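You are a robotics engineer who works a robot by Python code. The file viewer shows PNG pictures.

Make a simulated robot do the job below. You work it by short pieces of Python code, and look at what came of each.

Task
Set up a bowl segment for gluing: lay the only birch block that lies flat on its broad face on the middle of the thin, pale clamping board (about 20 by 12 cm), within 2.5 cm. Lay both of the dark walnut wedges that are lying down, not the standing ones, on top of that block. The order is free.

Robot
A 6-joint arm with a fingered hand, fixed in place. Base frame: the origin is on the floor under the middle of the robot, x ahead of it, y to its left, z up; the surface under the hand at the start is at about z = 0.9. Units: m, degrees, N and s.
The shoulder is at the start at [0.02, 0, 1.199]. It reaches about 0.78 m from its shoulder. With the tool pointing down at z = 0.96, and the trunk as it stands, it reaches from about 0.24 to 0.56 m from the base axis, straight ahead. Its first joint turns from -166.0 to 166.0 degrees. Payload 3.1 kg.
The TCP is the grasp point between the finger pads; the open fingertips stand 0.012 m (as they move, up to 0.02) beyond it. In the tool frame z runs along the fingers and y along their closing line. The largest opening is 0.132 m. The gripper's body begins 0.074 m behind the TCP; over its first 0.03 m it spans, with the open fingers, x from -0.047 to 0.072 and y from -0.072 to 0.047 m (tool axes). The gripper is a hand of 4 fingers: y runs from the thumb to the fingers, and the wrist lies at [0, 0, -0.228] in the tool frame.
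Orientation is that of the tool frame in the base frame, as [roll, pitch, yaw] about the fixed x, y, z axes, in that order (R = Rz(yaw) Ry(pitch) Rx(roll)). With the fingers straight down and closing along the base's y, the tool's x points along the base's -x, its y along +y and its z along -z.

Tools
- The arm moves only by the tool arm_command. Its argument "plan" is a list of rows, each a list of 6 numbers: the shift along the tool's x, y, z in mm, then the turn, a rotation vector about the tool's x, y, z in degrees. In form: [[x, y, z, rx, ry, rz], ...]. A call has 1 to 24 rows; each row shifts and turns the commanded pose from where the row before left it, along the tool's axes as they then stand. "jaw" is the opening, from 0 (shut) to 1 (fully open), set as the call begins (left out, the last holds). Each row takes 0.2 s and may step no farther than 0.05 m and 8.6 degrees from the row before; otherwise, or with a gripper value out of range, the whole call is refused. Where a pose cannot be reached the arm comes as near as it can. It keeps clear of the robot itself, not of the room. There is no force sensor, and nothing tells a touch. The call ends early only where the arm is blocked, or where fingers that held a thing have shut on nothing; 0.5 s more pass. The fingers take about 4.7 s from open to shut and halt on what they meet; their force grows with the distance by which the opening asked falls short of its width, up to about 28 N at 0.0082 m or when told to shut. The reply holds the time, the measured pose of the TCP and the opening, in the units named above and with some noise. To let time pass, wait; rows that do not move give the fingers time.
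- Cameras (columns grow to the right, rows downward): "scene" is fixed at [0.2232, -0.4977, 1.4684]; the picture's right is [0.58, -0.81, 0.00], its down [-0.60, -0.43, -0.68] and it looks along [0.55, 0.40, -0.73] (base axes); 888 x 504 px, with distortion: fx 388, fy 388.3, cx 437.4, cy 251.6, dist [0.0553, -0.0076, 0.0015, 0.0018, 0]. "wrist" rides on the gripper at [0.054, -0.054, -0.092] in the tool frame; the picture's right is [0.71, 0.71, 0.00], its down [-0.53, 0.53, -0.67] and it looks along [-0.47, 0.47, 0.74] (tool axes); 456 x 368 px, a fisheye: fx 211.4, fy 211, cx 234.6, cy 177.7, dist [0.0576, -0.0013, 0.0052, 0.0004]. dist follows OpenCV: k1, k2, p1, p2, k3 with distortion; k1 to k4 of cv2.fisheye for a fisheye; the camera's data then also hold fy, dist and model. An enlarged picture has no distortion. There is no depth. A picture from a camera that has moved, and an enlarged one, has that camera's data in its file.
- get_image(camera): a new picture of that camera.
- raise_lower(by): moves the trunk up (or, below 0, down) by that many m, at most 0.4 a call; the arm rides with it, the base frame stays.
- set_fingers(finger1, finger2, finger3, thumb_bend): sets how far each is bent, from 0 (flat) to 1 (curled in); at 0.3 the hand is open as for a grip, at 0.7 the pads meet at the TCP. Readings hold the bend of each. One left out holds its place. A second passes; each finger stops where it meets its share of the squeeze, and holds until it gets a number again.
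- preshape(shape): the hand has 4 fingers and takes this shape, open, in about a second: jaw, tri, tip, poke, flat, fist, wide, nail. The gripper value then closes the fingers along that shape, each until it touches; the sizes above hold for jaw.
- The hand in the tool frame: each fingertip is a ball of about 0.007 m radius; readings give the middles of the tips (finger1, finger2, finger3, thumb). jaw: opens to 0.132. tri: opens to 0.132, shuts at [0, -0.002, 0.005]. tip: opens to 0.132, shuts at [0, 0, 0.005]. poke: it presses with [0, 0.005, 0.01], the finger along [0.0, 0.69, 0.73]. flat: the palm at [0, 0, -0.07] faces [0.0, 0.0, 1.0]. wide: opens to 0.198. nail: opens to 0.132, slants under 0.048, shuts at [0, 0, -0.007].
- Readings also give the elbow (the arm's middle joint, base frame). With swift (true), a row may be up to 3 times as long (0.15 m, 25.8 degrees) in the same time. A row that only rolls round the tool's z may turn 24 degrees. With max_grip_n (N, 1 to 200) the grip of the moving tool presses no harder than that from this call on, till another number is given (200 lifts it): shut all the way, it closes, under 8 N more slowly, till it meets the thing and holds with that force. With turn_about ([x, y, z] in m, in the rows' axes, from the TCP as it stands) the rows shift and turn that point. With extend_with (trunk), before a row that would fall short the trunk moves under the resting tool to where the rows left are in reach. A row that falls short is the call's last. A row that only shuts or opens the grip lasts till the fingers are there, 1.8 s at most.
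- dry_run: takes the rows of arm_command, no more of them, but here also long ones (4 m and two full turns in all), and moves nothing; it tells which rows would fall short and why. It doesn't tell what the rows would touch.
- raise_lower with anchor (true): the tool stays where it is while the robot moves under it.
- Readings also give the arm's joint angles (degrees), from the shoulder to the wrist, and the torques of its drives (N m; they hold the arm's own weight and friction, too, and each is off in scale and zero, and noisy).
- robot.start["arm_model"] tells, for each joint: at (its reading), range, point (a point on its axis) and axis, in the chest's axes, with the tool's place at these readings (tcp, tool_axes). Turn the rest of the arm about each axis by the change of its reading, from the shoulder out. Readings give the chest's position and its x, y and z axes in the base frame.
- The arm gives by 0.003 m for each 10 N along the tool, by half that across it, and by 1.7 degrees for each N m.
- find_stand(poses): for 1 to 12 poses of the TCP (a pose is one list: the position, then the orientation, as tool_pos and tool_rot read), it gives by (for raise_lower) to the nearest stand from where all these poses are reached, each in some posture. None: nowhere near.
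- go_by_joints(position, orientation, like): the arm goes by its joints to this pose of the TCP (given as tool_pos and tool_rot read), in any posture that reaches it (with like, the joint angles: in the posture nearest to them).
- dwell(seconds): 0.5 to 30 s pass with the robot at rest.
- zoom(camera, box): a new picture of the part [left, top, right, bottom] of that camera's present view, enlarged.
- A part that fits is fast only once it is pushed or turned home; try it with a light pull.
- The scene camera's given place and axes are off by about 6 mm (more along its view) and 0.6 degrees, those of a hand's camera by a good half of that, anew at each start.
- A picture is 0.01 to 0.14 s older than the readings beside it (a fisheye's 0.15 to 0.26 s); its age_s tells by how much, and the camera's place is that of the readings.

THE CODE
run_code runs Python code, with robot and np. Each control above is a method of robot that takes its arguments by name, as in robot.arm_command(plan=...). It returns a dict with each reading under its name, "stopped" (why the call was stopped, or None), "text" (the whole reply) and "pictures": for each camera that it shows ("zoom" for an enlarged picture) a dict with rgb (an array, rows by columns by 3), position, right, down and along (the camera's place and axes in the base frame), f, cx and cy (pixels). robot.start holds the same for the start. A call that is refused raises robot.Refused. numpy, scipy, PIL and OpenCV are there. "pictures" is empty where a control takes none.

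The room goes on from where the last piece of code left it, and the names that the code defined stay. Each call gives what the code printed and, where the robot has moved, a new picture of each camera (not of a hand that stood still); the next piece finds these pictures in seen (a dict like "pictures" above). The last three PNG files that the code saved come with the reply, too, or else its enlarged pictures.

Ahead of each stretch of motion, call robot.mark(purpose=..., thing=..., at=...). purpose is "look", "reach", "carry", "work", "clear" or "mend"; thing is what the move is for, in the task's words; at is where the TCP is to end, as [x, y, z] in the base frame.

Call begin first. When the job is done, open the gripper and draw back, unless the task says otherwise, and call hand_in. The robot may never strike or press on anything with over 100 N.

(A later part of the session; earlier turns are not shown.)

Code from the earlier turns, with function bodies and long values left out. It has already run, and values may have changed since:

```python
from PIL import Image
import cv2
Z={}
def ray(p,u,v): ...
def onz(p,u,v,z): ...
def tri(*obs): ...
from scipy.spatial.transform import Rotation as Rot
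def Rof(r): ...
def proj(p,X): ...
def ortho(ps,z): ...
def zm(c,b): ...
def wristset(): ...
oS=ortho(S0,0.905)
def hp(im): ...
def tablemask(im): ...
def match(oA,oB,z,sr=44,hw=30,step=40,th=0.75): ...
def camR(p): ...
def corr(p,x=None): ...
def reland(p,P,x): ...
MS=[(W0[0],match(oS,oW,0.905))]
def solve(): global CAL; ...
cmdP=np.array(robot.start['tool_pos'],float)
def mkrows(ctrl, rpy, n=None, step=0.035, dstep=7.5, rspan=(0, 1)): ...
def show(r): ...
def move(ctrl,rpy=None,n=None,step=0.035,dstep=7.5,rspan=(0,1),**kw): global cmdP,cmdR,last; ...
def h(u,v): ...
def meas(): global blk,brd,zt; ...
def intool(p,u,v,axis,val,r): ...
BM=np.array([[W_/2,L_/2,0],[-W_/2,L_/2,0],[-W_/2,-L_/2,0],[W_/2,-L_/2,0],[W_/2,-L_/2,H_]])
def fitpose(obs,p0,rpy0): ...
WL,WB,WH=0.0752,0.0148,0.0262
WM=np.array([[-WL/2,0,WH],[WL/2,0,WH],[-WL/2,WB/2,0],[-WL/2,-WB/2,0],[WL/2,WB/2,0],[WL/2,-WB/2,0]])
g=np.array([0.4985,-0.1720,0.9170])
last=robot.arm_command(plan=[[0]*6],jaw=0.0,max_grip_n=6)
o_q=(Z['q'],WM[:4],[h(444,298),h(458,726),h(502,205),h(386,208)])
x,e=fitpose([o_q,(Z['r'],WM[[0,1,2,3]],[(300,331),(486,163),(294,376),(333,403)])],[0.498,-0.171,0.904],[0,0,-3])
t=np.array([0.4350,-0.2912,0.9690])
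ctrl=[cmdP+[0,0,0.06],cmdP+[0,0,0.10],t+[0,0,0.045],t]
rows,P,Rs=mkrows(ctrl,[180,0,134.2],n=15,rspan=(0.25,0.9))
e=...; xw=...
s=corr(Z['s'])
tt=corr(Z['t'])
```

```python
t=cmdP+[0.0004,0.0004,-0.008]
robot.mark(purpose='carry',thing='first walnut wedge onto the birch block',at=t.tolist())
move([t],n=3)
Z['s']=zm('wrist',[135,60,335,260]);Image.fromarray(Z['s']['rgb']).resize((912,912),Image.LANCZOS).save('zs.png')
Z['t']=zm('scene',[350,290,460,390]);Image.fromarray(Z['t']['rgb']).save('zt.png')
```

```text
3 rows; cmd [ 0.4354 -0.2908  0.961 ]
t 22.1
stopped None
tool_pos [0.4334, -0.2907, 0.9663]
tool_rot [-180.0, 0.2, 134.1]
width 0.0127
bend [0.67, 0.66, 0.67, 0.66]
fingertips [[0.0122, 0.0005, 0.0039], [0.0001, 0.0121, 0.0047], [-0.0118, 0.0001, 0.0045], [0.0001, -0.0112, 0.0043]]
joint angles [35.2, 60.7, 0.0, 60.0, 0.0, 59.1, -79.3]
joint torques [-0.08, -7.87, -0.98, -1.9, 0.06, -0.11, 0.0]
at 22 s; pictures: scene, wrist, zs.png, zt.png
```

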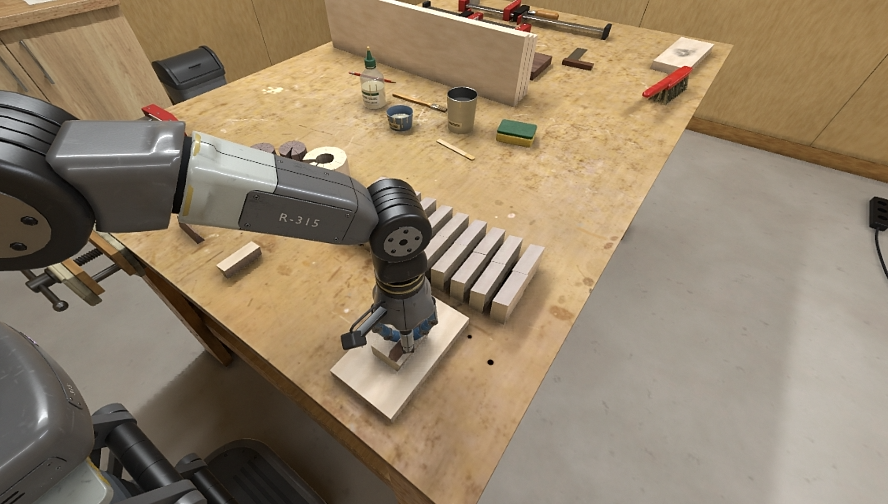

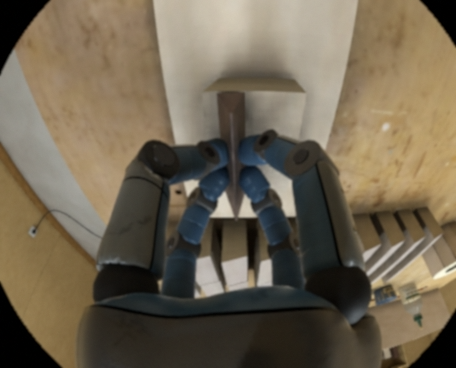

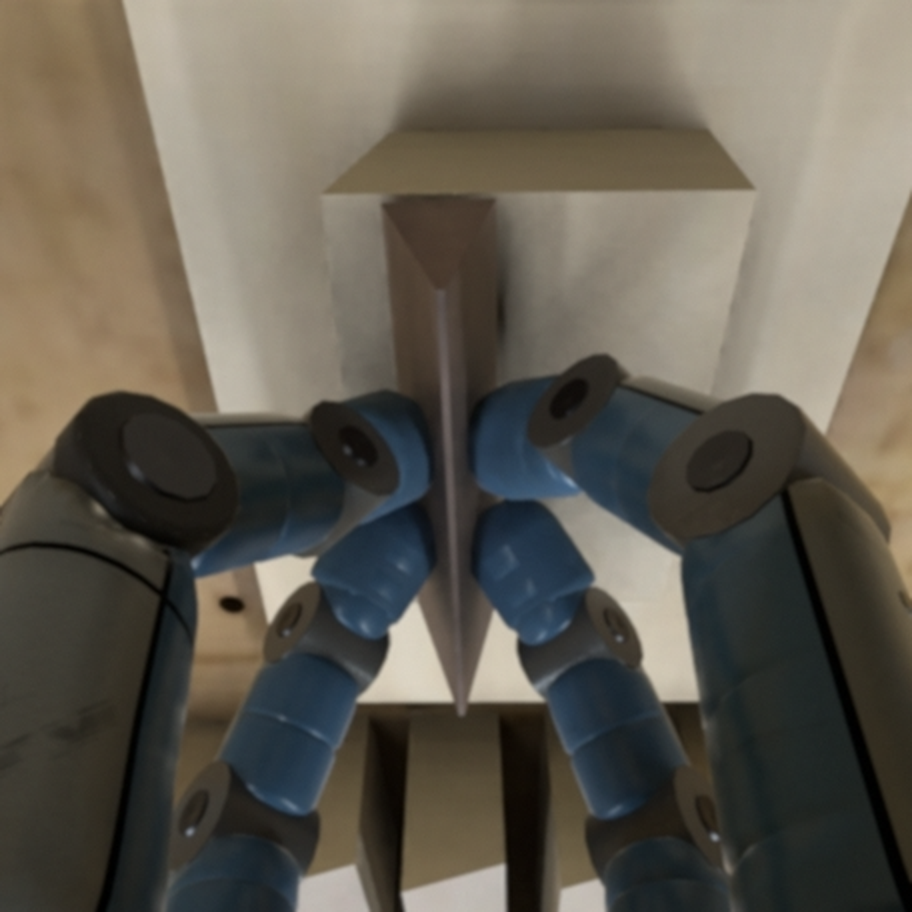

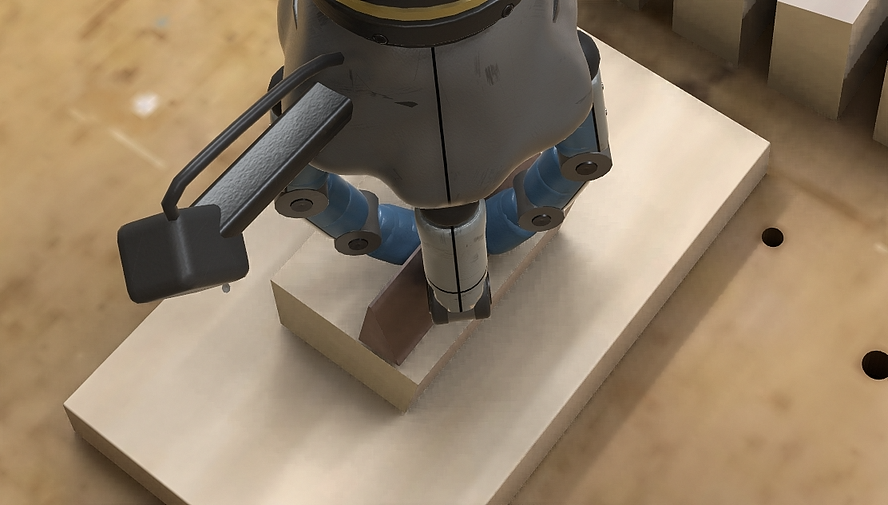

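```python
o_d=(Z['d'],WM[[0,1,2,3,4]],[(492,295),(280,88),(518,432),(605,384),(310,222)])
o_g=(Z['g'],WM[:4],[(288,329),(346,417),(287,294),(262,310)])
x1,e=fitpose([o_d,o_g],[0.39,0.23,0.904],[0,0,85]);print(x1,e)
assert abs(x1[0]-0.39)<0.01 and abs(x1[1]-0.23)<0.01 and abs(x1[5]-85)<4
robot.mark(purpose='clear',thing='first walnut wedge on the birch block',at=cmdP.tolist())
last=robot.arm_command(plan=[[0]*6],jaw=0.25);show(last)
assert last['width']>0.024
t=np.array([x1[0],x1[1],0.962])
ctrl=[cmdP+[0,0,0.06],cmdP+[0,0,0.12],t+[0,0,0.09],t+[0,0,0.04],t]
rows,P,Rs=mkrows(ctrl,[180,0,90+x1[5]],n=16,step=0.046,rspan=(0.2,0.9));print(P)
d=robot.dry_run(plan=rows.tolist())['text'];print(d)
assert 'every row is in reach' in d
robot.mark(purpose='reach',thing='second lying walnut wedge',at=[x1[0],x1[1],0.92])
move(ctrl,[180,0,90+x1[5]],n=16,step=0.046,rspan=(0.2,0.9),jaw=0.74)
Z['u']=zm('wrist',[135,60,335,260]);Image.fromarray(Z['u']['rgb']).resize((912,912),Image.LANCZOS).save('zu.png')
Z['t']=zm('scene',[350,290,460,390]);Image.fromarray(Z['t']['rgb']).save('zt.png')
Z['v']=zm('scene',[130,170,240,260]);Image.fromarray(Z['v']['rgb']).save('zv.png')
```

```text
[ 0.3929  0.235   0.9015  0.2888  0.4797 84.0305] [-1.   0.3 -0.2 -0.5  0.1  0.2 -0.5  0.4 -0.2  0.7 -1.8  0.4 -1.2  1.4
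 -1.4  0.7 -2.1  0.2]
t 23.0
stopped None
tool_pos [0.4345, -0.2901, 0.9611]
tool_rot [-180.0, 0.0, 134.2]
width 0.0341
bend [0.6, 0.6, 0.6, 0.6]
fingertips [[0.0224, 0.0005, 0.005], [-0.0004, 0.0231, 0.0053], [-0.0228, -0.0006, 0.0048], [0.0001, -0.0227, 0.0043]]
joint angles [35.1, 61.0, 0.0, 60.2, -0.1, 58.8, -79.3]
joint torques [0.26, -12.34, -1.01, -3.38, -0.07, 0.02, 0.04]
[[ 0.4354 -0.2902  0.9755]
 [ 0.4348 -0.2839  0.9946]
 [ 0.4333 -0.2653  1.0122]
 [ 0.4311 -0.2371  1.0247]
 [ 0.4283 -0.2028  1.0333]
 [ 0.4252 -0.1641  1.0389]
 [ 0.4218 -0.1222  1.0422]
 [ 0.4182 -0.0781  1.0435]
 [ 0.4146 -0.0331  1.0429]
 [ 0.4109  0.012   1.0407]
 [ 0.4074  0.0559  1.0368]
 [ 0.404   0.0976  1.0314]
 [ 0.4009  0.1361  1.0245]
 [ 0.3981  0.1704  1.016 ]
 [ 0.3957  0.1995  1.0057]
 [ 0.394   0.2217  0.9926]
 [ 0.393   0.2334  0.9764]
 [ 0.3929  0.235   0.962 ]]
every row is in reach
fingertips at the last pose, as now bent (base frame): [[0.37, 0.237, 0.958], [0.395, 0.258, 0.958], [0.416, 0.233, 0.958], [0.391, 0.212, 0.958]]
18 rows; cmd [0.3929 0.235  0.962 ]
t 27.0
stopped None
tool_pos [0.3937, 0.2352, 0.9635]
tool_rot [-179.7, 0.0, 174.0]
width 0.0944
bend [0.41, 0.41, 0.41, 0.42]
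fingertips [[0.055, -0.0006, 0.0045], [0.0001, 0.0553, 0.0048], [-0.0553, 0.0005, 0.0054], [0.0004, -0.0547, 0.0046]]
joint angles [-32.2, 47.3, 0.0, 87.4, -0.3, 45.4, -51.5]
joint torques [-0.09, -10.07, -1.02, -3.31, -0.03, -0.08, 0.11]
at 27 s; pictures: scene, wrist, zu.png, zt.png, zv.png
```

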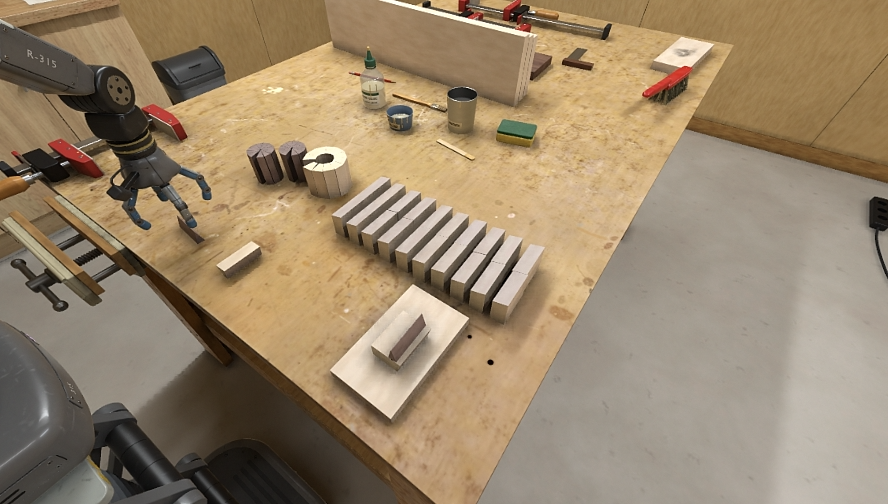

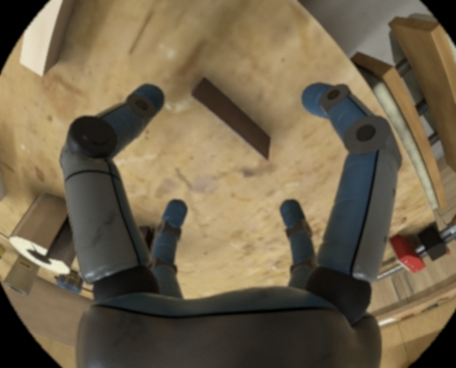

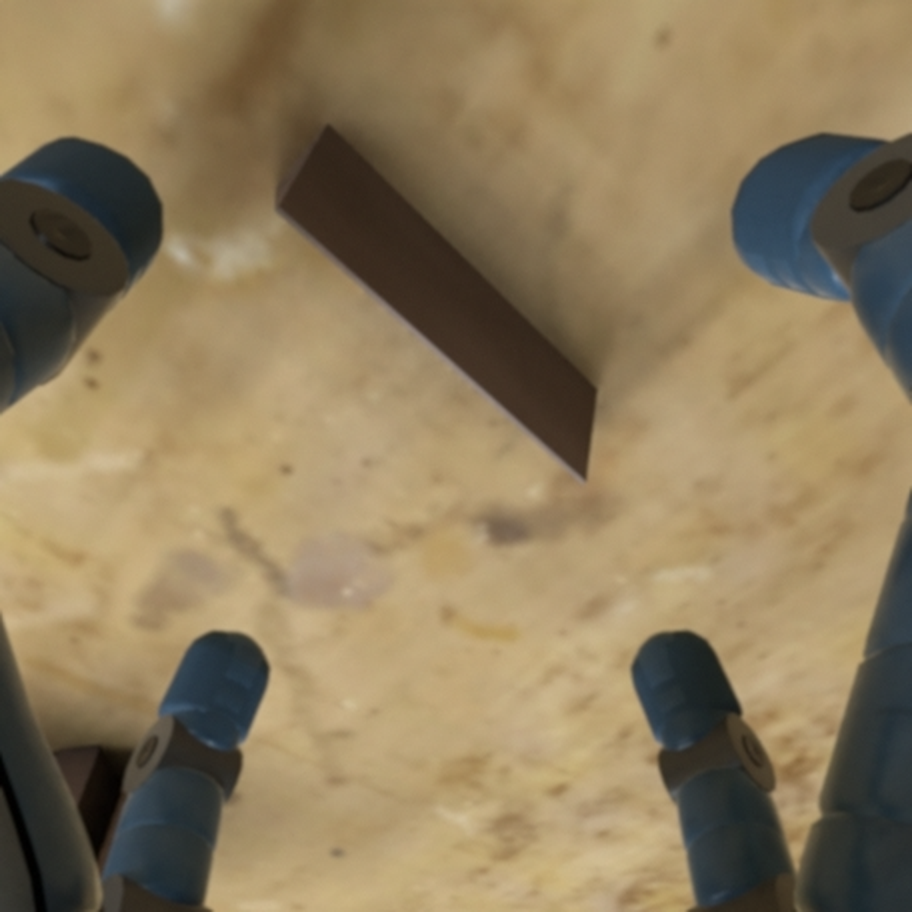

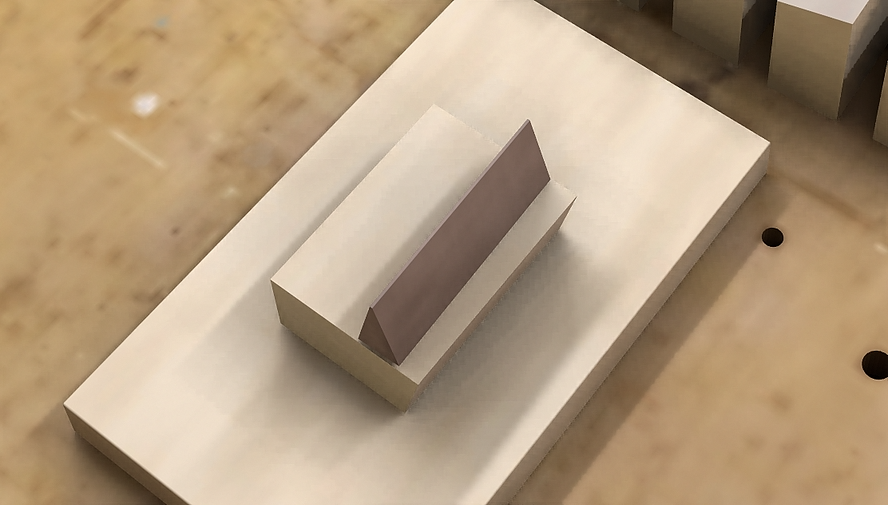

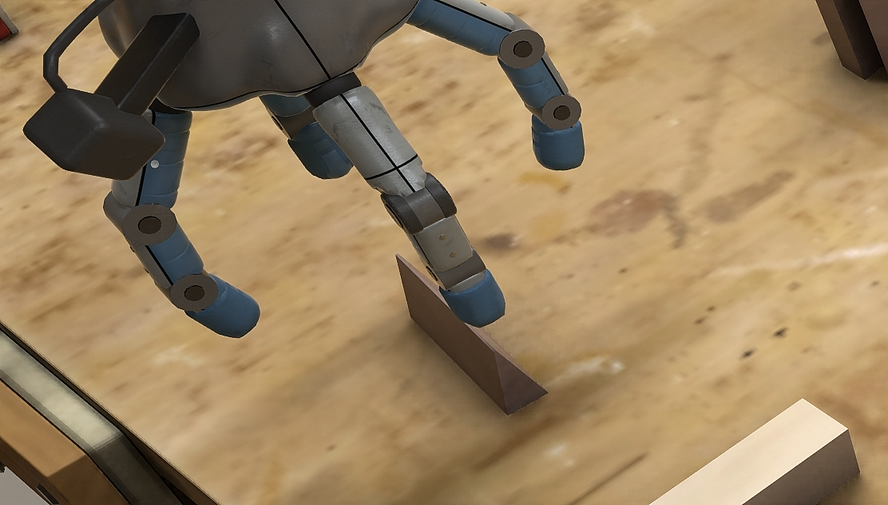

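```python
W5=wristset();o5=ortho(W5,0.905);m=match(oS,o5,0.905,step=30);print(len(m))
if len(m)>5: MS.append((W5[0],m));solve()
o_u=(Z['u'],WM[[0,1,2,4]],[h(277,207),h(585,483),h(329,123),h(598,391)])
print(*fitpose([o_u],[0.39,0.23,0.904],[0,0,85]))
print(*fitpose([o_u,o_g],[0.39,0.23,0.904],[0,0,85]))
x1,e=fitpose([o_u,o_d],[0.39,0.23,0.904],[0,0,85]);print(x1,e)
def overlay(p,r,name,sc=2):
    q=corr(p);T=np.array(r['fingertips'])@Rof(r['tool_rot']).T+r['tool_pos']
    im=cv2.resize(p['rgb'],None,fx=sc,fy=sc,interpolation=cv2.INTER_CUBIC)
    S=np.random.default_rng(0).normal(size=(3000,3));S/=np.linalg.norm(S,axis=1)[:,None]
    for c in T:
        uv=(proj(q,c+0.007*S)[0]+.5)*sc-.5
        cv2.polylines(im,[cv2.convexHull(np.round(uv).astype(np.int32))],True,(255,0,0),1)
    Image.fromarray(im).save(name)
overlay(Z['u'],last,'ou.png');overlay(Z['v'],last,'ov.png',1)
```

```text
55
cal [-0.0049 -0.0012 -0.0062 -0.0093  0.0105 -0.0018  0.0005  0.0019  0.0026
  0.     -0.0022  0.0013  0.9025] 
sd  [0.0007 0.0016 0.0019 0.0008 0.0013 0.0013 0.0005 0.0015 0.0017 0.0009
 0.0015 0.0014 0.0023]
148 [ 0.0001 -0.0008] [0.0001 0.0008]
32 [-0.0011 -0.0013] [0.0011 0.0013]
22 [-0.0023 -0.0009] [0.0023 0.0009]
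28 [-0.0001 -0.001 ] [0.0002 0.001 ]
11 [0.0006 0.0014] [0.0006 0.0014]
55 [0.0014 0.0013] [0.0014 0.0013]
[ 0.394   0.2332  0.8986  0.1176 -0.2874 83.8126] [ 0.1 -0.1 -0.1  0.1 -0.2  0.   0.1 -0.1]
[ 0.3929  0.2321  0.9028 -1.0161  2.1279 83.0886] [ 0.9  1.9  2.6  2.5 -1.8 -1.1  0.3  0.6  0.9 -1.3 -1.4 -0.7 -0.4 -1.8
 -1.5 -2. ]
[ 0.3934  0.2325  0.9024  0.0949  0.6659 83.8252] [-2.1  2.9  1.4  3.7 -2.4  0.6  1.   1.8 -1.4  0.9 -0.2 -0.2  0.3  1.1
 -0.1  1.1  0.4  1.3]
at 27 s; pictures: ou.png, ov.png
```

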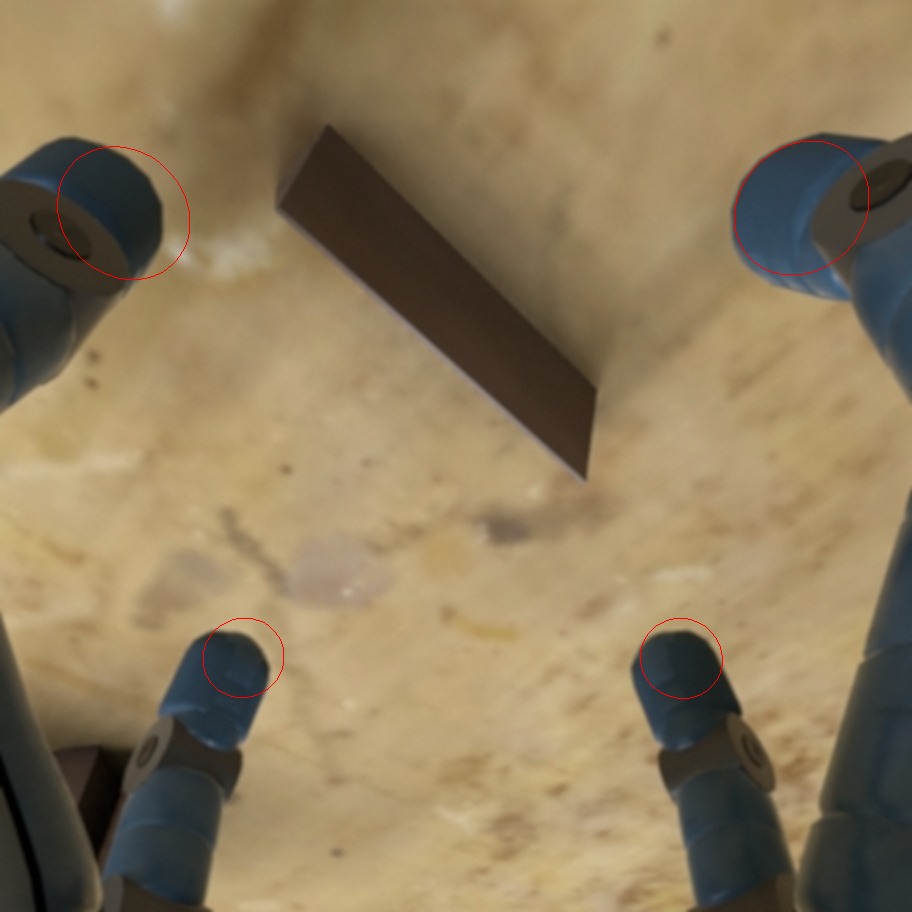

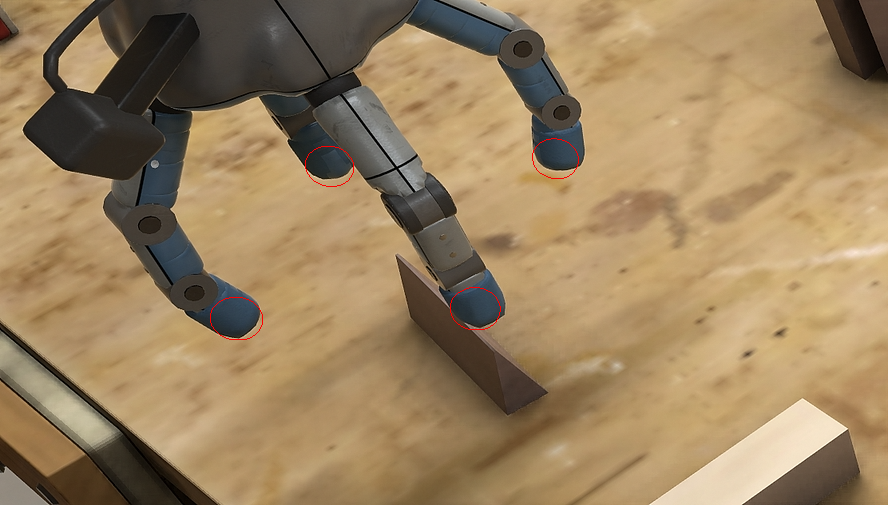

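```python
g=np.array([0.3922,0.2333,0.9165])
robot.mark(purpose='reach',thing='second lying walnut wedge',at=g.tolist())
move([g+[0,0,0.025],g],[180,0,173.8],n=5)
Z['w']=zm('wrist',[135,60,335,260]);overlay(Z['w'],last,'ow.png')
Z['v']=zm('scene',[130,180,240,270]);overlay(Z['v'],last,'ov.png',1)
```

```text
5 rows; cmd [0.3922 0.2333 0.9165]
t 28.5
stopped None
tool_pos [0.3921, 0.2336, 0.9174]
tool_rot [-179.7, 0.0, 174.0]
width 0.0944
bend [0.41, 0.41, 0.41, 0.42]
fingertips [[0.055, -0.0006, 0.0045], [0.0001, 0.0553, 0.0048], [-0.0553, 0.0005, 0.0054], [0.0004, -0.0547, 0.0046]]
joint angles [-32.1, 53.5, 0.0, 87.0, -0.3, 39.4, -51.6]
joint torques [0.11, -10.05, -1.0, -3.03, -0.07, 0.05, 0.1]
at 28 s; pictures: scene, wrist, ow.png, ov.png
```

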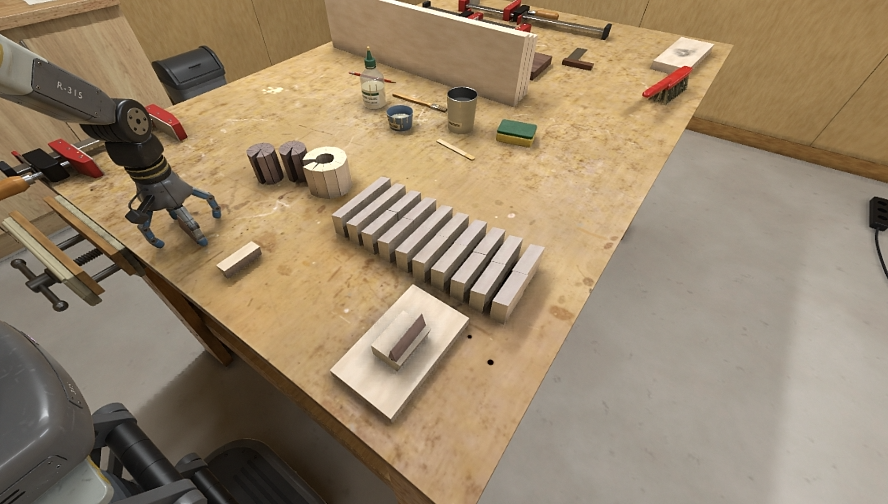

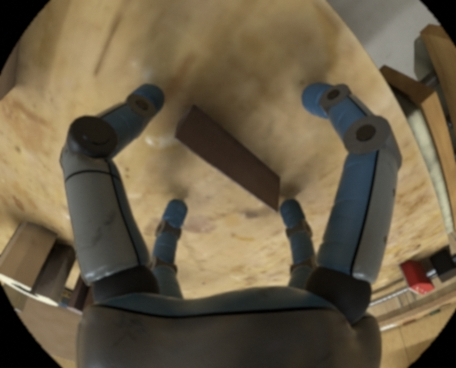

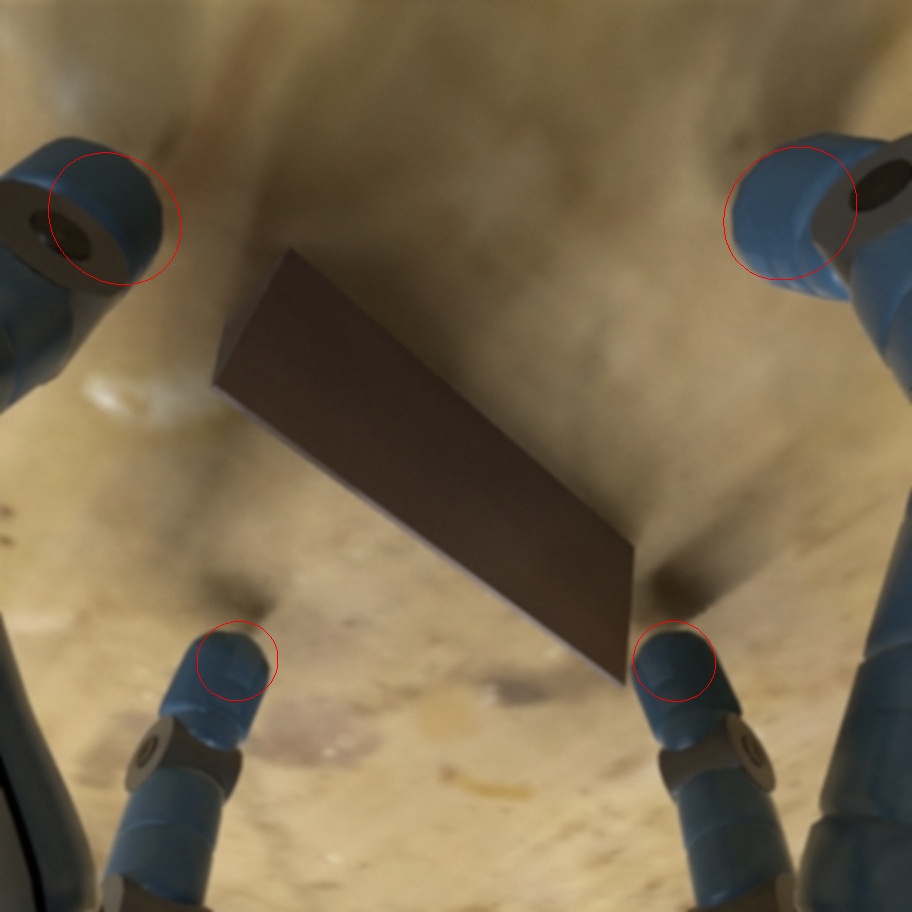

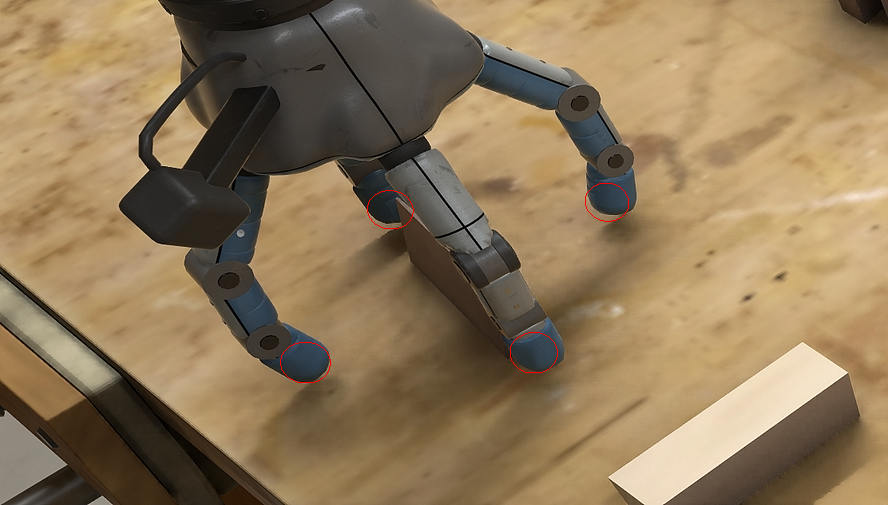

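```python
p0=robot.start['pictures']['wrist'];R0=Rof(robot.start['tool_rot'])
Rtc=R0.T@camR(p0);ptc=R0.T@(p0['position']-robot.start['tool_pos']);print(ptc)
def toolfrom(p):
    R=camR(p)@Rtc.T;return p['position']-R@ptc,R
tp,tR=toolfrom(Z['w']);print(tp,Rot.from_matrix(tR).as_euler('xyz',degrees=True),toolfrom(Z['u'])[0])
o_w=(Z['w'],WM[[0,1,2,4,3]],[h(212,384),h(626,686),h(291,246),h(635,548),h(222,326)])
for obs in ([o_w],[o_w,o_u],[o_w,o_d]):
    x,e=fitpose(obs,[0.39,0.23,0.904],[0,0,85]);print(x,e)
    ends=np.array([[-WL/2,0,0.01],[WL/2,0,0.01]])@Rof(x[3:]).T+x[:3]
    print((ends-tp)@tR)
```

```text
[ 0.0545 -0.0526 -0.0907]
[0.3919 0.2318 0.9175] [-179.5921   -0.1096  173.9503] [0.3946 0.2329 0.9638]
[ 0.3928  0.2339  0.9016 -1.0178  0.0128 84.0891] [ 0.6  0.1  0.2  0.1 -1.6  1.   0.1  0.4  0.7 -1.5]
[[-0.0006 -0.0354  0.0062]
 [-0.0004  0.0398  0.0057]]
[ 0.3932  0.2336  0.9008 -0.7059 -0.09   84.0226] [-1.  -0.9 -2.3 -1.  -2.7  0.5 -1.7 -0.4 -0.2 -2.4  2.2  1.1  4.   2.
  1.1  1.   3.   1.4]
[[-0.0011 -0.0356  0.007 ]
 [-0.001   0.0396  0.0063]]
[ 0.3937  0.2341  0.9011  0.035   0.4049 83.8906] [-0.3  4.3 -2.9  1.1 -2.1  3.8 -1.8  1.3  0.4  0.3 -1.3  2.2 -1.1  0.3
  0.2  1.7 -0.5  1.7 -0.7  1.1]
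[[-0.0015 -0.035   0.0064]
 [-0.0016  0.0402  0.0064]]
at 28 s; pictures: none, as the robot has not moved
```

```python
robot.mark(purpose='reach',thing='second lying walnut wedge',at=cmdP.tolist())
last=robot.set_fingers(finger2=0.54,thumb_bend=0.54);print(last['text'])
Z['x']=zm('wrist',[135,60,335,260]);Image.fromarray(Z['x']['rgb']).resize((912,912),Image.LANCZOS).save('zx.png')
Z['v']=zm('scene',[130,180,240,270]);Image.fromarray(Z['v']['rgb']).save('zv.png')
```

```text
t: 29.8
tool_pos: [0.3924, 0.2339, 0.917]
tool_rot: [-179.7, 0.0, 174.0]
width: 0.0512
shape: fingers
bend: [0.41, 0.45, 0.41, 0.52]
fingertips: [[0.055, -0.0006, 0.0045], [0.0004, 0.0475, 0.0056], [-0.0553, 0.0005, 0.0054], [-0.0007, -0.0377, 0.0054]]
joint angles: [-32.1, 53.7, 0.0, 86.9, -0.3, 39.5, -51.6]
joint torques: [0.34, -10.92, -0.91, -2.67, -0.03, -0.06, 0.01]
elbow: [0.2246, 0.1273, 1.3365]
trunk travel left (down, up): [-0.323, 0.063]
chest position: [0.0009, 0.003, 1.1979]
chest axes: [[1.0, 0.0, -0.0012], [0.0, 1.0, -0.0014], [0.0012, 0.0014, 1.0]]
at 30 s; pictures: scene, wrist, zx.png, zv.png
```

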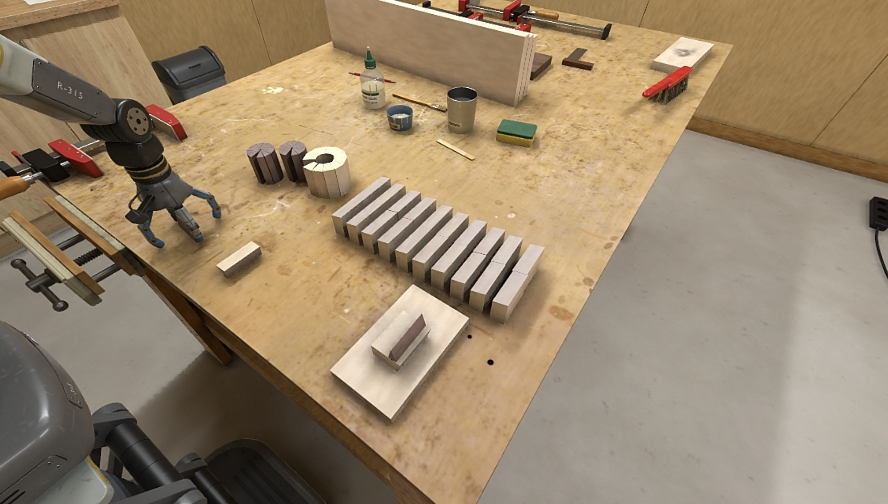

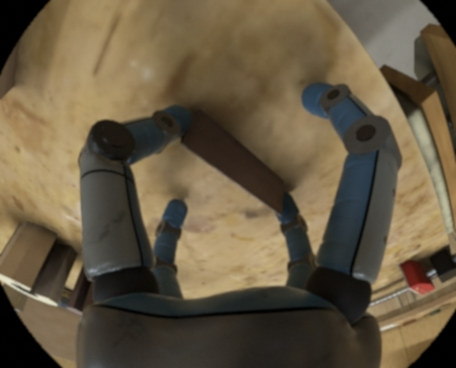

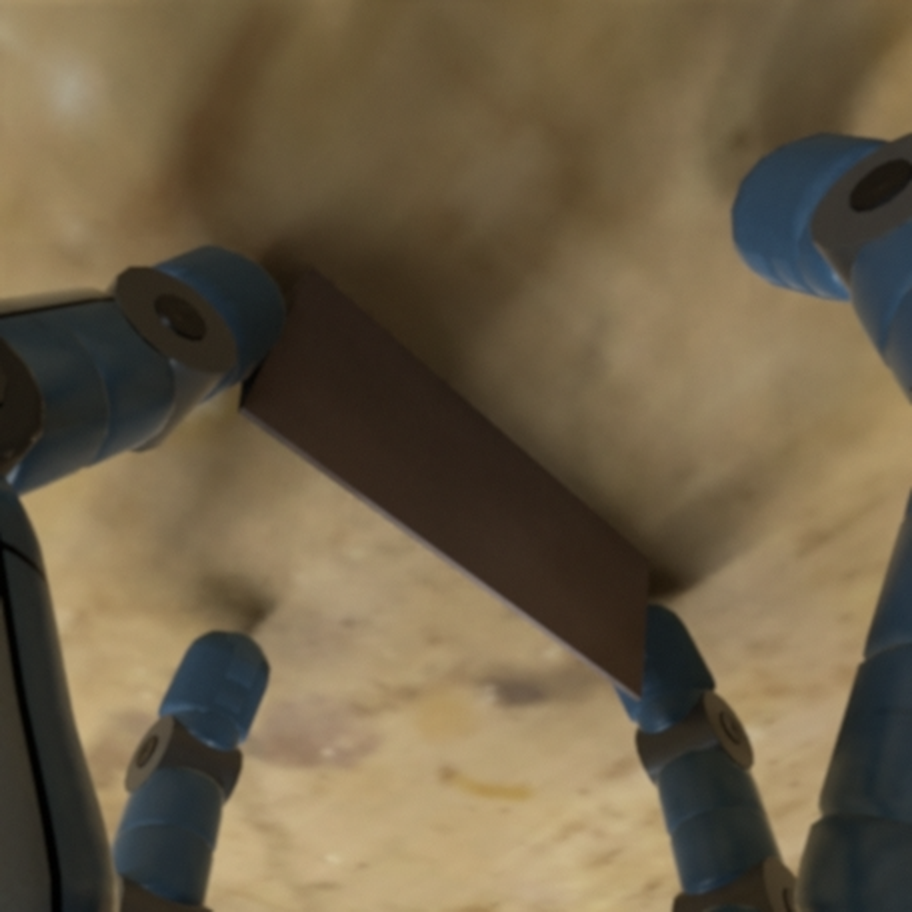

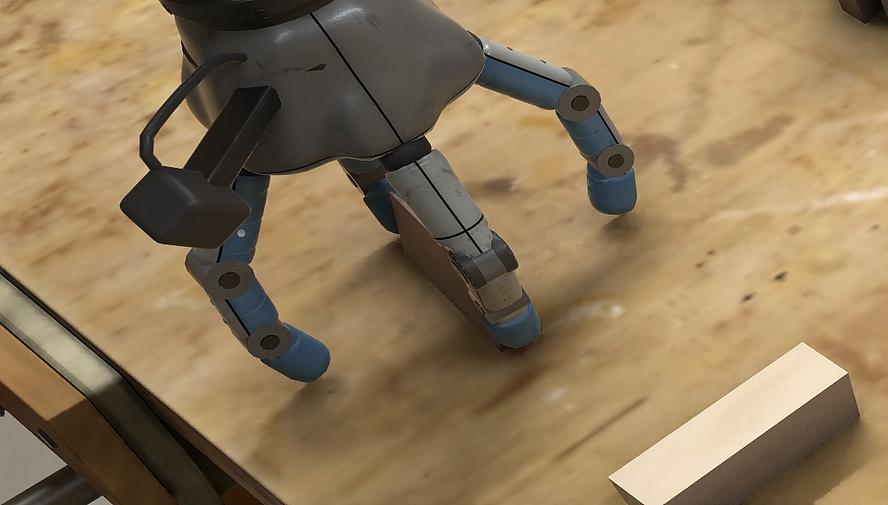

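```python
t=np.array([0.4305,-0.2655,0.968])
ctrl=[cmdP+[0,0,0.07],cmdP+[0,0,0.13],t+[0,0,0.09],t+[0,0,0.09],t+[0,0,0.06],t]
rows,P,Rs=mkrows(ctrl,[180,0,89.8],n=22,step=0.042,rspan=(0.15,0.8))
for p,R in zip(P,Rs):
    T=np.array(last['fingertips'])@R.T+p
    ridge=np.stack([np.clip(T[:,0],0.397,0.473),np.full(4,-0.291),np.clip(T[:,2],0.946,0.973)],1)
    print(p,round(np.linalg.norm(T-ridge,axis=1).min()-0.007,3))
print(robot.dry_run(plan=rows.tolist())['text'])
```

```text
[0.3922 0.2331 0.9281] 0.48
[0.3924 0.2308 0.9435] 0.477
[0.393  0.2224 0.9609] 0.469
[0.3943 0.206  0.9769] 0.453
[0.396  0.1833 0.9902] 0.431
[0.3981 0.1561 1.0013] 0.406
[0.4005 0.1256 1.0107] 0.378
[0.403  0.0924 1.0186] 0.347
[0.4057 0.0572 1.0254] 0.31
[0.4085 0.0207 1.031 ] 0.271
[ 0.4114 -0.0164  1.0357] 0.232
[ 0.4142 -0.0537  1.0393] 0.193
[ 0.4171 -0.0905  1.042 ] 0.157
[ 0.4198 -0.1263  1.0435] 0.124
[ 0.4224 -0.1604  1.0438] 0.094
[ 0.4249 -0.1924  1.0425] 0.071
[ 0.4271 -0.2215  1.0388] 0.055
[ 0.429  -0.2465  1.0307] 0.046
[ 0.4302 -0.2618  1.0142] 0.037
[ 0.4305 -0.2652  0.9952] 0.024
[ 0.4305 -0.2655  0.9796] 0.018
[ 0.4305 -0.2655  0.968 ] 0.018
every row is in reach
fingertips at the last pose, as now bent (base frame): [[0.43, -0.21, 0.964], [0.477, -0.266, 0.964], [0.429, -0.32, 0.964], [0.393, -0.265, 0.964]]
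at 30 s; pictures: scene, wrist
```

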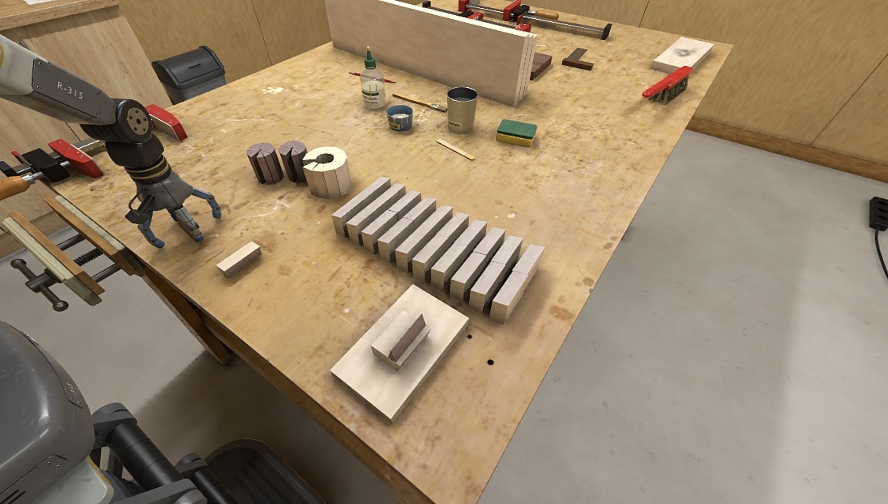

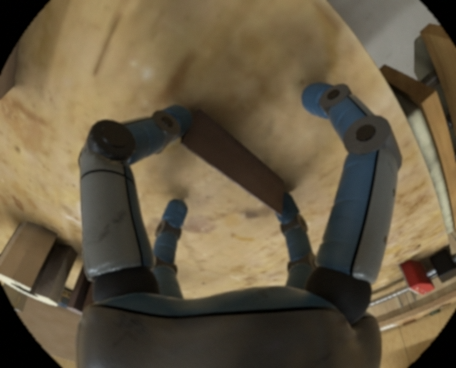

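```python
robot.mark(purpose='carry',thing='second walnut wedge onto the birch block',at=[t[0],t[1],0.959])
move(ctrl,[180,0,89.8],n=22,step=0.042,rspan=(0.15,0.8))
Z['y']=zm('wrist',[135,60,335,260]);Image.fromarray(Z['y']['rgb']).resize((912,912),Image.LANCZOS).save('zy.png')
Z['z']=zm('scene',[350,290,460,390]);Image.fromarray(Z['z']['rgb']).save('zz.png')
```

```text
22 rows; cmd [ 0.4305 -0.2655  0.968 ]
t 34.6
stopped None
tool_pos [0.4283, -0.265, 0.9692]
tool_rot [-180.0, 0.0, 89.8]
width 0.0505
bend [0.41, 0.45, 0.41, 0.53]
fingertips [[0.055, -0.0006, 0.0045], [0.0004, 0.0492, 0.0045], [-0.0553, 0.0005, 0.0054], [-0.0002, -0.0358, 0.0055]]
joint angles [33.1, 55.6, 0.0, 69.4, 0.1, 55.1, -32.9]
joint torques [0.11, -12.07, -0.87, -3.14, -0.05, -0.1, 0.04]
at 35 s; pictures: scene, wrist, zy.png, zz.png
```

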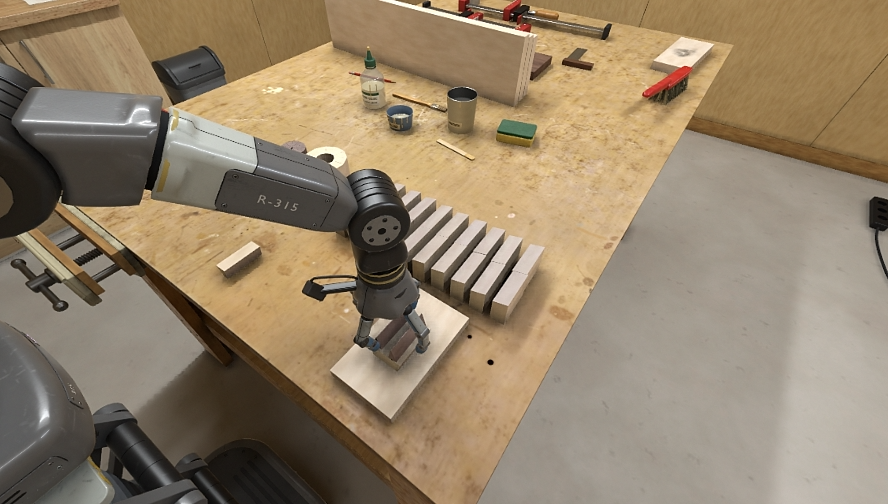

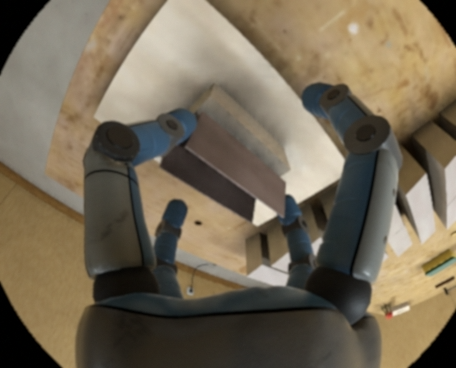

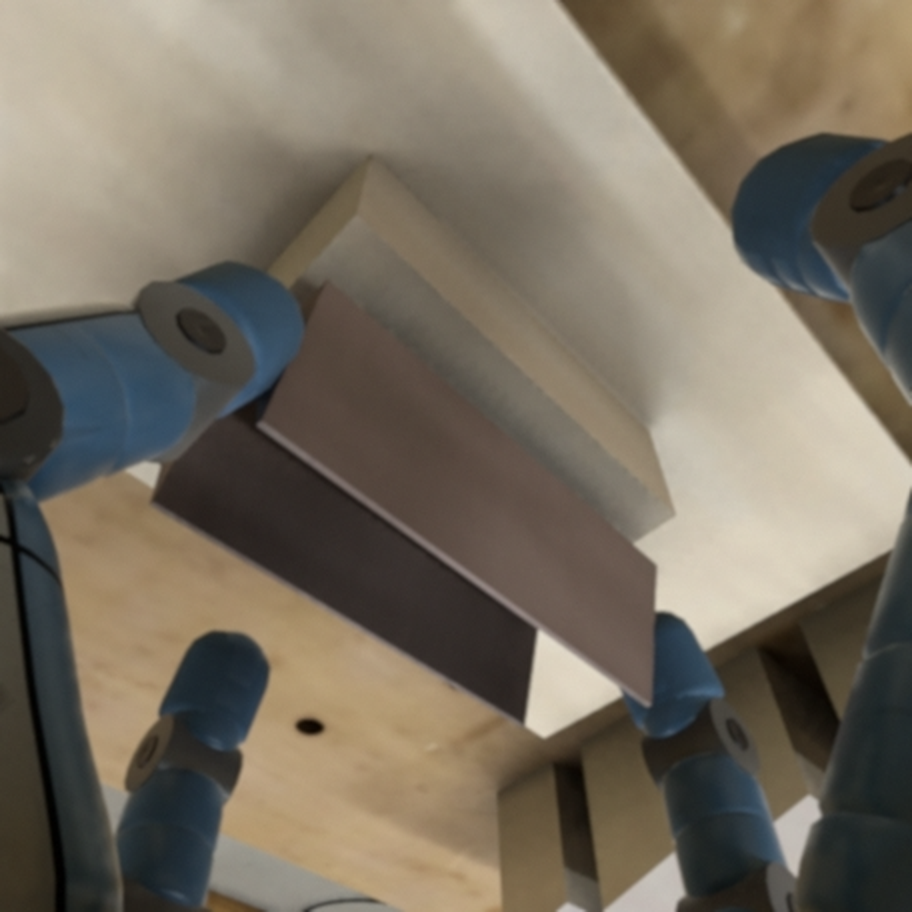

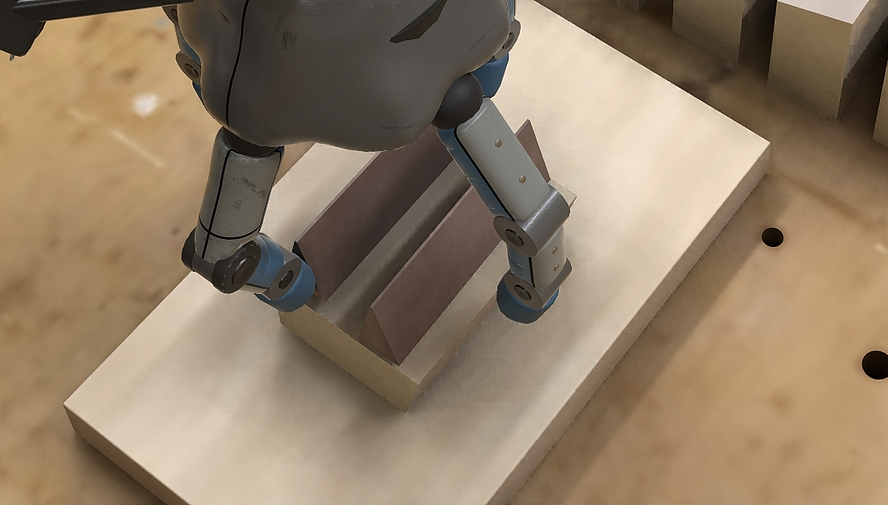

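```python
xa,e=fitpose([(Z['y'],WM[[0,1,2,4]],[h(259,426),h(651,706),h(327,282),h(657,567)]),(Z['z'],WM[[0,3]],[(296,241),(323,302)])],[0.435,-0.266,0.955],[0,0,0]);print('held',xa,e)
xb,e=fitpose([(Z['y'],WM[[0,1]],[h(151,502),h(525,726)]),(Z['t'],WM[[0,1,2,3,5]],[(371,306),(528,120),(359,338),(398,365),(550,180)])],[0.435,-0.29,0.946],[0,0,0]);print('first',xb,e)
xc,e=fitpose([(Z['y'],BM[[3,0,4]],[h(358,213),h(675,514),h(370,155)]),(Z['t'],BM,[(436,104),(576,198),(418,385),(271,280),(281,322)])],[0.435,-0.28,0.946],[180,0,90]);print('block',xc,e)
```

```text
held [ 0.4356 -0.2656  0.9556  0.4155  0.8242 -0.3972] [ 0.5  0.4 -0.4  0.1 -0.3 -0.2  0.4 -0.  -0.6  0.4  0.3 -0. ]
first [ 0.4353 -0.2915  0.9472 -0.4697  0.5948  1.0587] [ 1.8  2.1  2.2  0.8 -1.2  1.6  1.3 -0.4 -1.9  1.5 -0.5  1.5  0.7 -0.5]
block [  0.4349  -0.2799   0.9467 180.0195  -0.0167  89.4601] [ 1.   2.6  0.3  1.2  1.9  1.6 -2.8  2.6 -0.6  0.1 -0.9  0.3 -0.3  0.4
 -0.2  0.9]
at 35 s; pictures: none, as the robot has not moved
```

```python
t=cmdP+[-0.0003,-0.001,-0.009]
robot.mark(purpose='carry',thing='second walnut wedge onto the birch block',at=t.tolist())
move([t],n=3)
Z['y2']=zm('wrist',[135,60,335,260]);Image.fromarray(Z['y2']['rgb']).resize((912,912),Image.LANCZOS).save('zy.png')
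Z['z2']=zm('scene',[350,290,460,390]);Image.fromarray(Z['z2']['rgb']).save('zz.png')
```

```text
3 rows; cmd [ 0.4302 -0.2665  0.959 ]
t 35.7
stopped None
tool_pos [0.4291, -0.2667, 0.9623]
tool_rot [179.9, 0.1, 89.8]
width 0.0502
bend [0.41, 0.44, 0.41, 0.53]
fingertips [[0.055, -0.0006, 0.0045], [0.0004, 0.0492, 0.0045], [-0.0553, 0.0005, 0.0054], [0.0002, -0.035, 0.0054]]
joint angles [33.3, 56.6, 0.0, 69.1, 0.1, 54.1, -33.1]
joint torques [0.15, -11.08, -0.88, -2.64, -0.14, -0.1, 0.1]
at 36 s; pictures: scene, wrist, zy.png, zz.png
```

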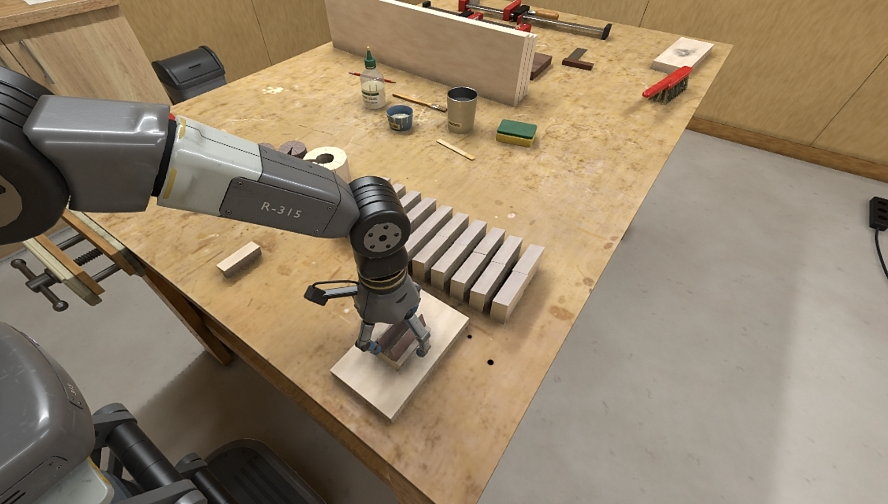

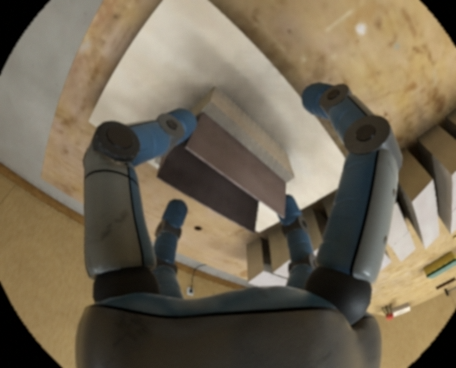

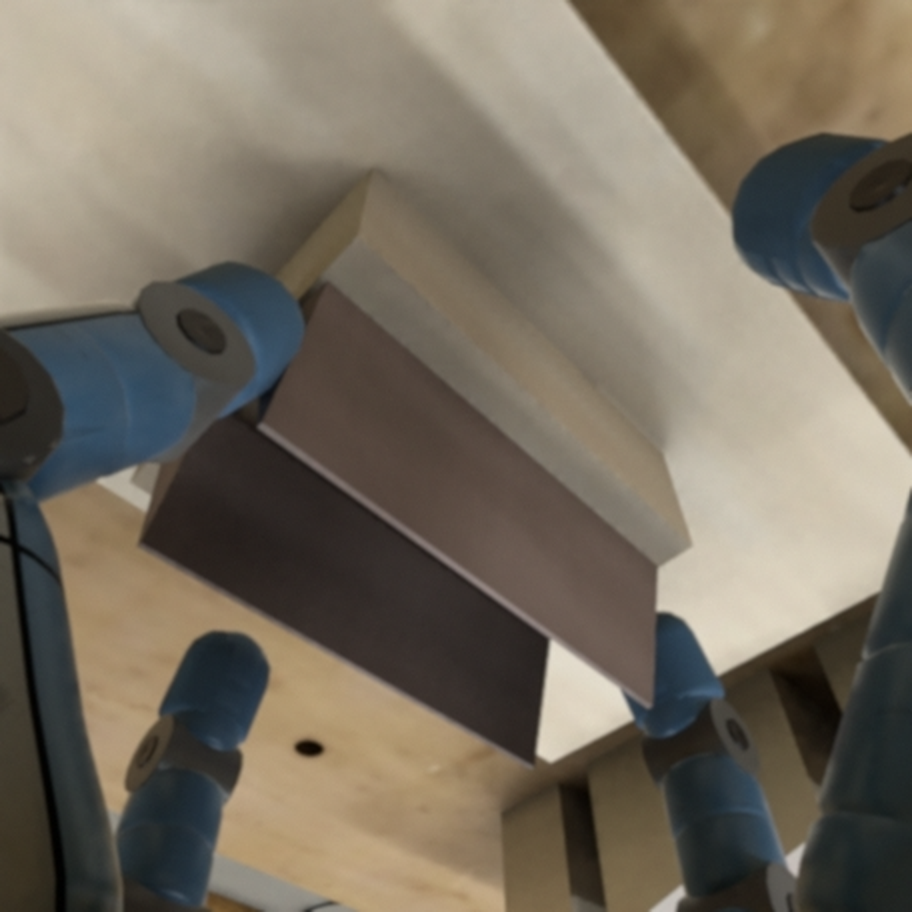

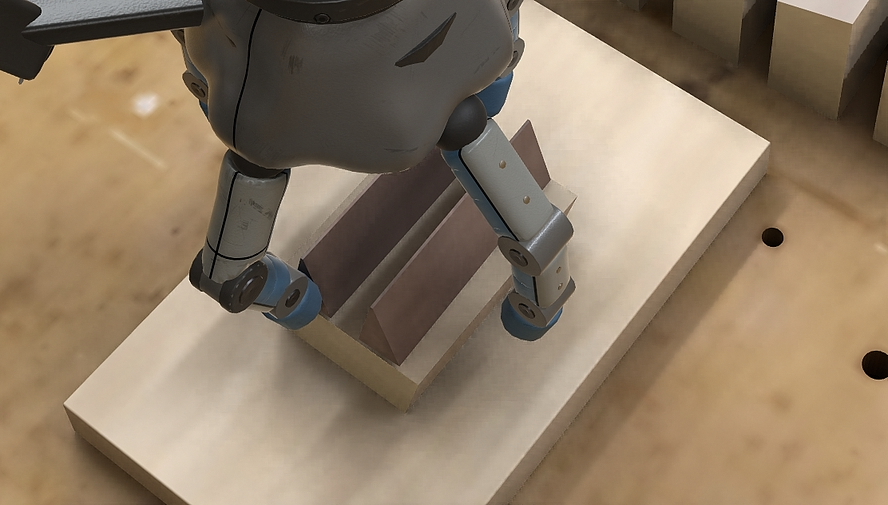

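```python
xa,e=fitpose([(Z['y2'],WM[[0,1,2,4]],[h(259,426),h(652,708),h(327,283),h(658,568)]),(Z['z2'],WM[[0,3]],[(303,258),(329,319)])],[0.435,-0.266,0.955],[0,0,0]);print('held',xa,e)
assert xa[2]<0.9492
robot.mark(purpose='clear',thing='second walnut wedge on the birch block',at=cmdP.tolist())
last=robot.set_fingers(finger2=0.35,thumb_bend=0.42);show(last)
assert last['fingertips'][1][1]>0.056 and last['fingertips'][3][1]<-0.045
t=cmdP+[-0.01,0.02,0.15]
robot.mark(purpose='clear',thing='birch block with both walnut wedges',at=t.tolist())
move([cmdP+[0,0,0.06],cmdP+[0,0,0.11],t],n=8)
Z['fin']=zm('scene',[320,275,480,425]);Image.fromarray(Z['fin']['rgb']).save('zz.png')
Z['finw']=zm('wrist',[150,20,320,190]);Image.fromarray(Z['finw']['rgb']).resize((912,912),Image.LANCZOS).save('zy.png')
```

```text
held [ 0.4357 -0.2665  0.9469  0.3689  0.3755 -0.1263] [ 1.   1.3 -0.5 -0.5  0.1  0.6  0.4  0.  -1.8  1.8  0.2 -0.4]
t 36.8
stopped None
tool_pos [0.4285, -0.2665, 0.9618]
tool_rot [-180.0, 0.1, 89.8]
width 0.061
bend [0.41, 0.39, 0.41, 0.41]
fingertips [[0.055, -0.0006, 0.0045], [0.0004, 0.058, 0.005], [-0.0553, 0.0005, 0.0054], [-0.0002, -0.0515, 0.0055]]
joint angles [33.2, 56.6, 0.0, 69.3, 0.1, 54.0, -33.1]
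joint torques [0.27, -11.57, -1.06, -3.33, -0.04, 0.0, 0.02]
8 rows; cmd [ 0.4202 -0.2465  1.109 ]
t 38.9
stopped None
tool_pos [0.4198, -0.2473, 1.1111]
tool_rot [-180.0, 0.1, 89.8]
width 0.0612
bend [0.41, 0.36, 0.41, 0.41]
fingertips [[0.055, -0.0006, 0.0045], [0.0, 0.0613, 0.0044], [-0.0553, 0.0005, 0.0054], [0.0002, -0.0536, 0.0048]]
joint angles [32.1, 39.7, 0.0, 67.5, 0.1, 72.7, -31.9]
joint torques [0.52, -9.91, -0.92, -3.76, -0.05, 0.07, -0.01]
at 39 s; pictures: scene, wrist, zz.png, zy.png
```

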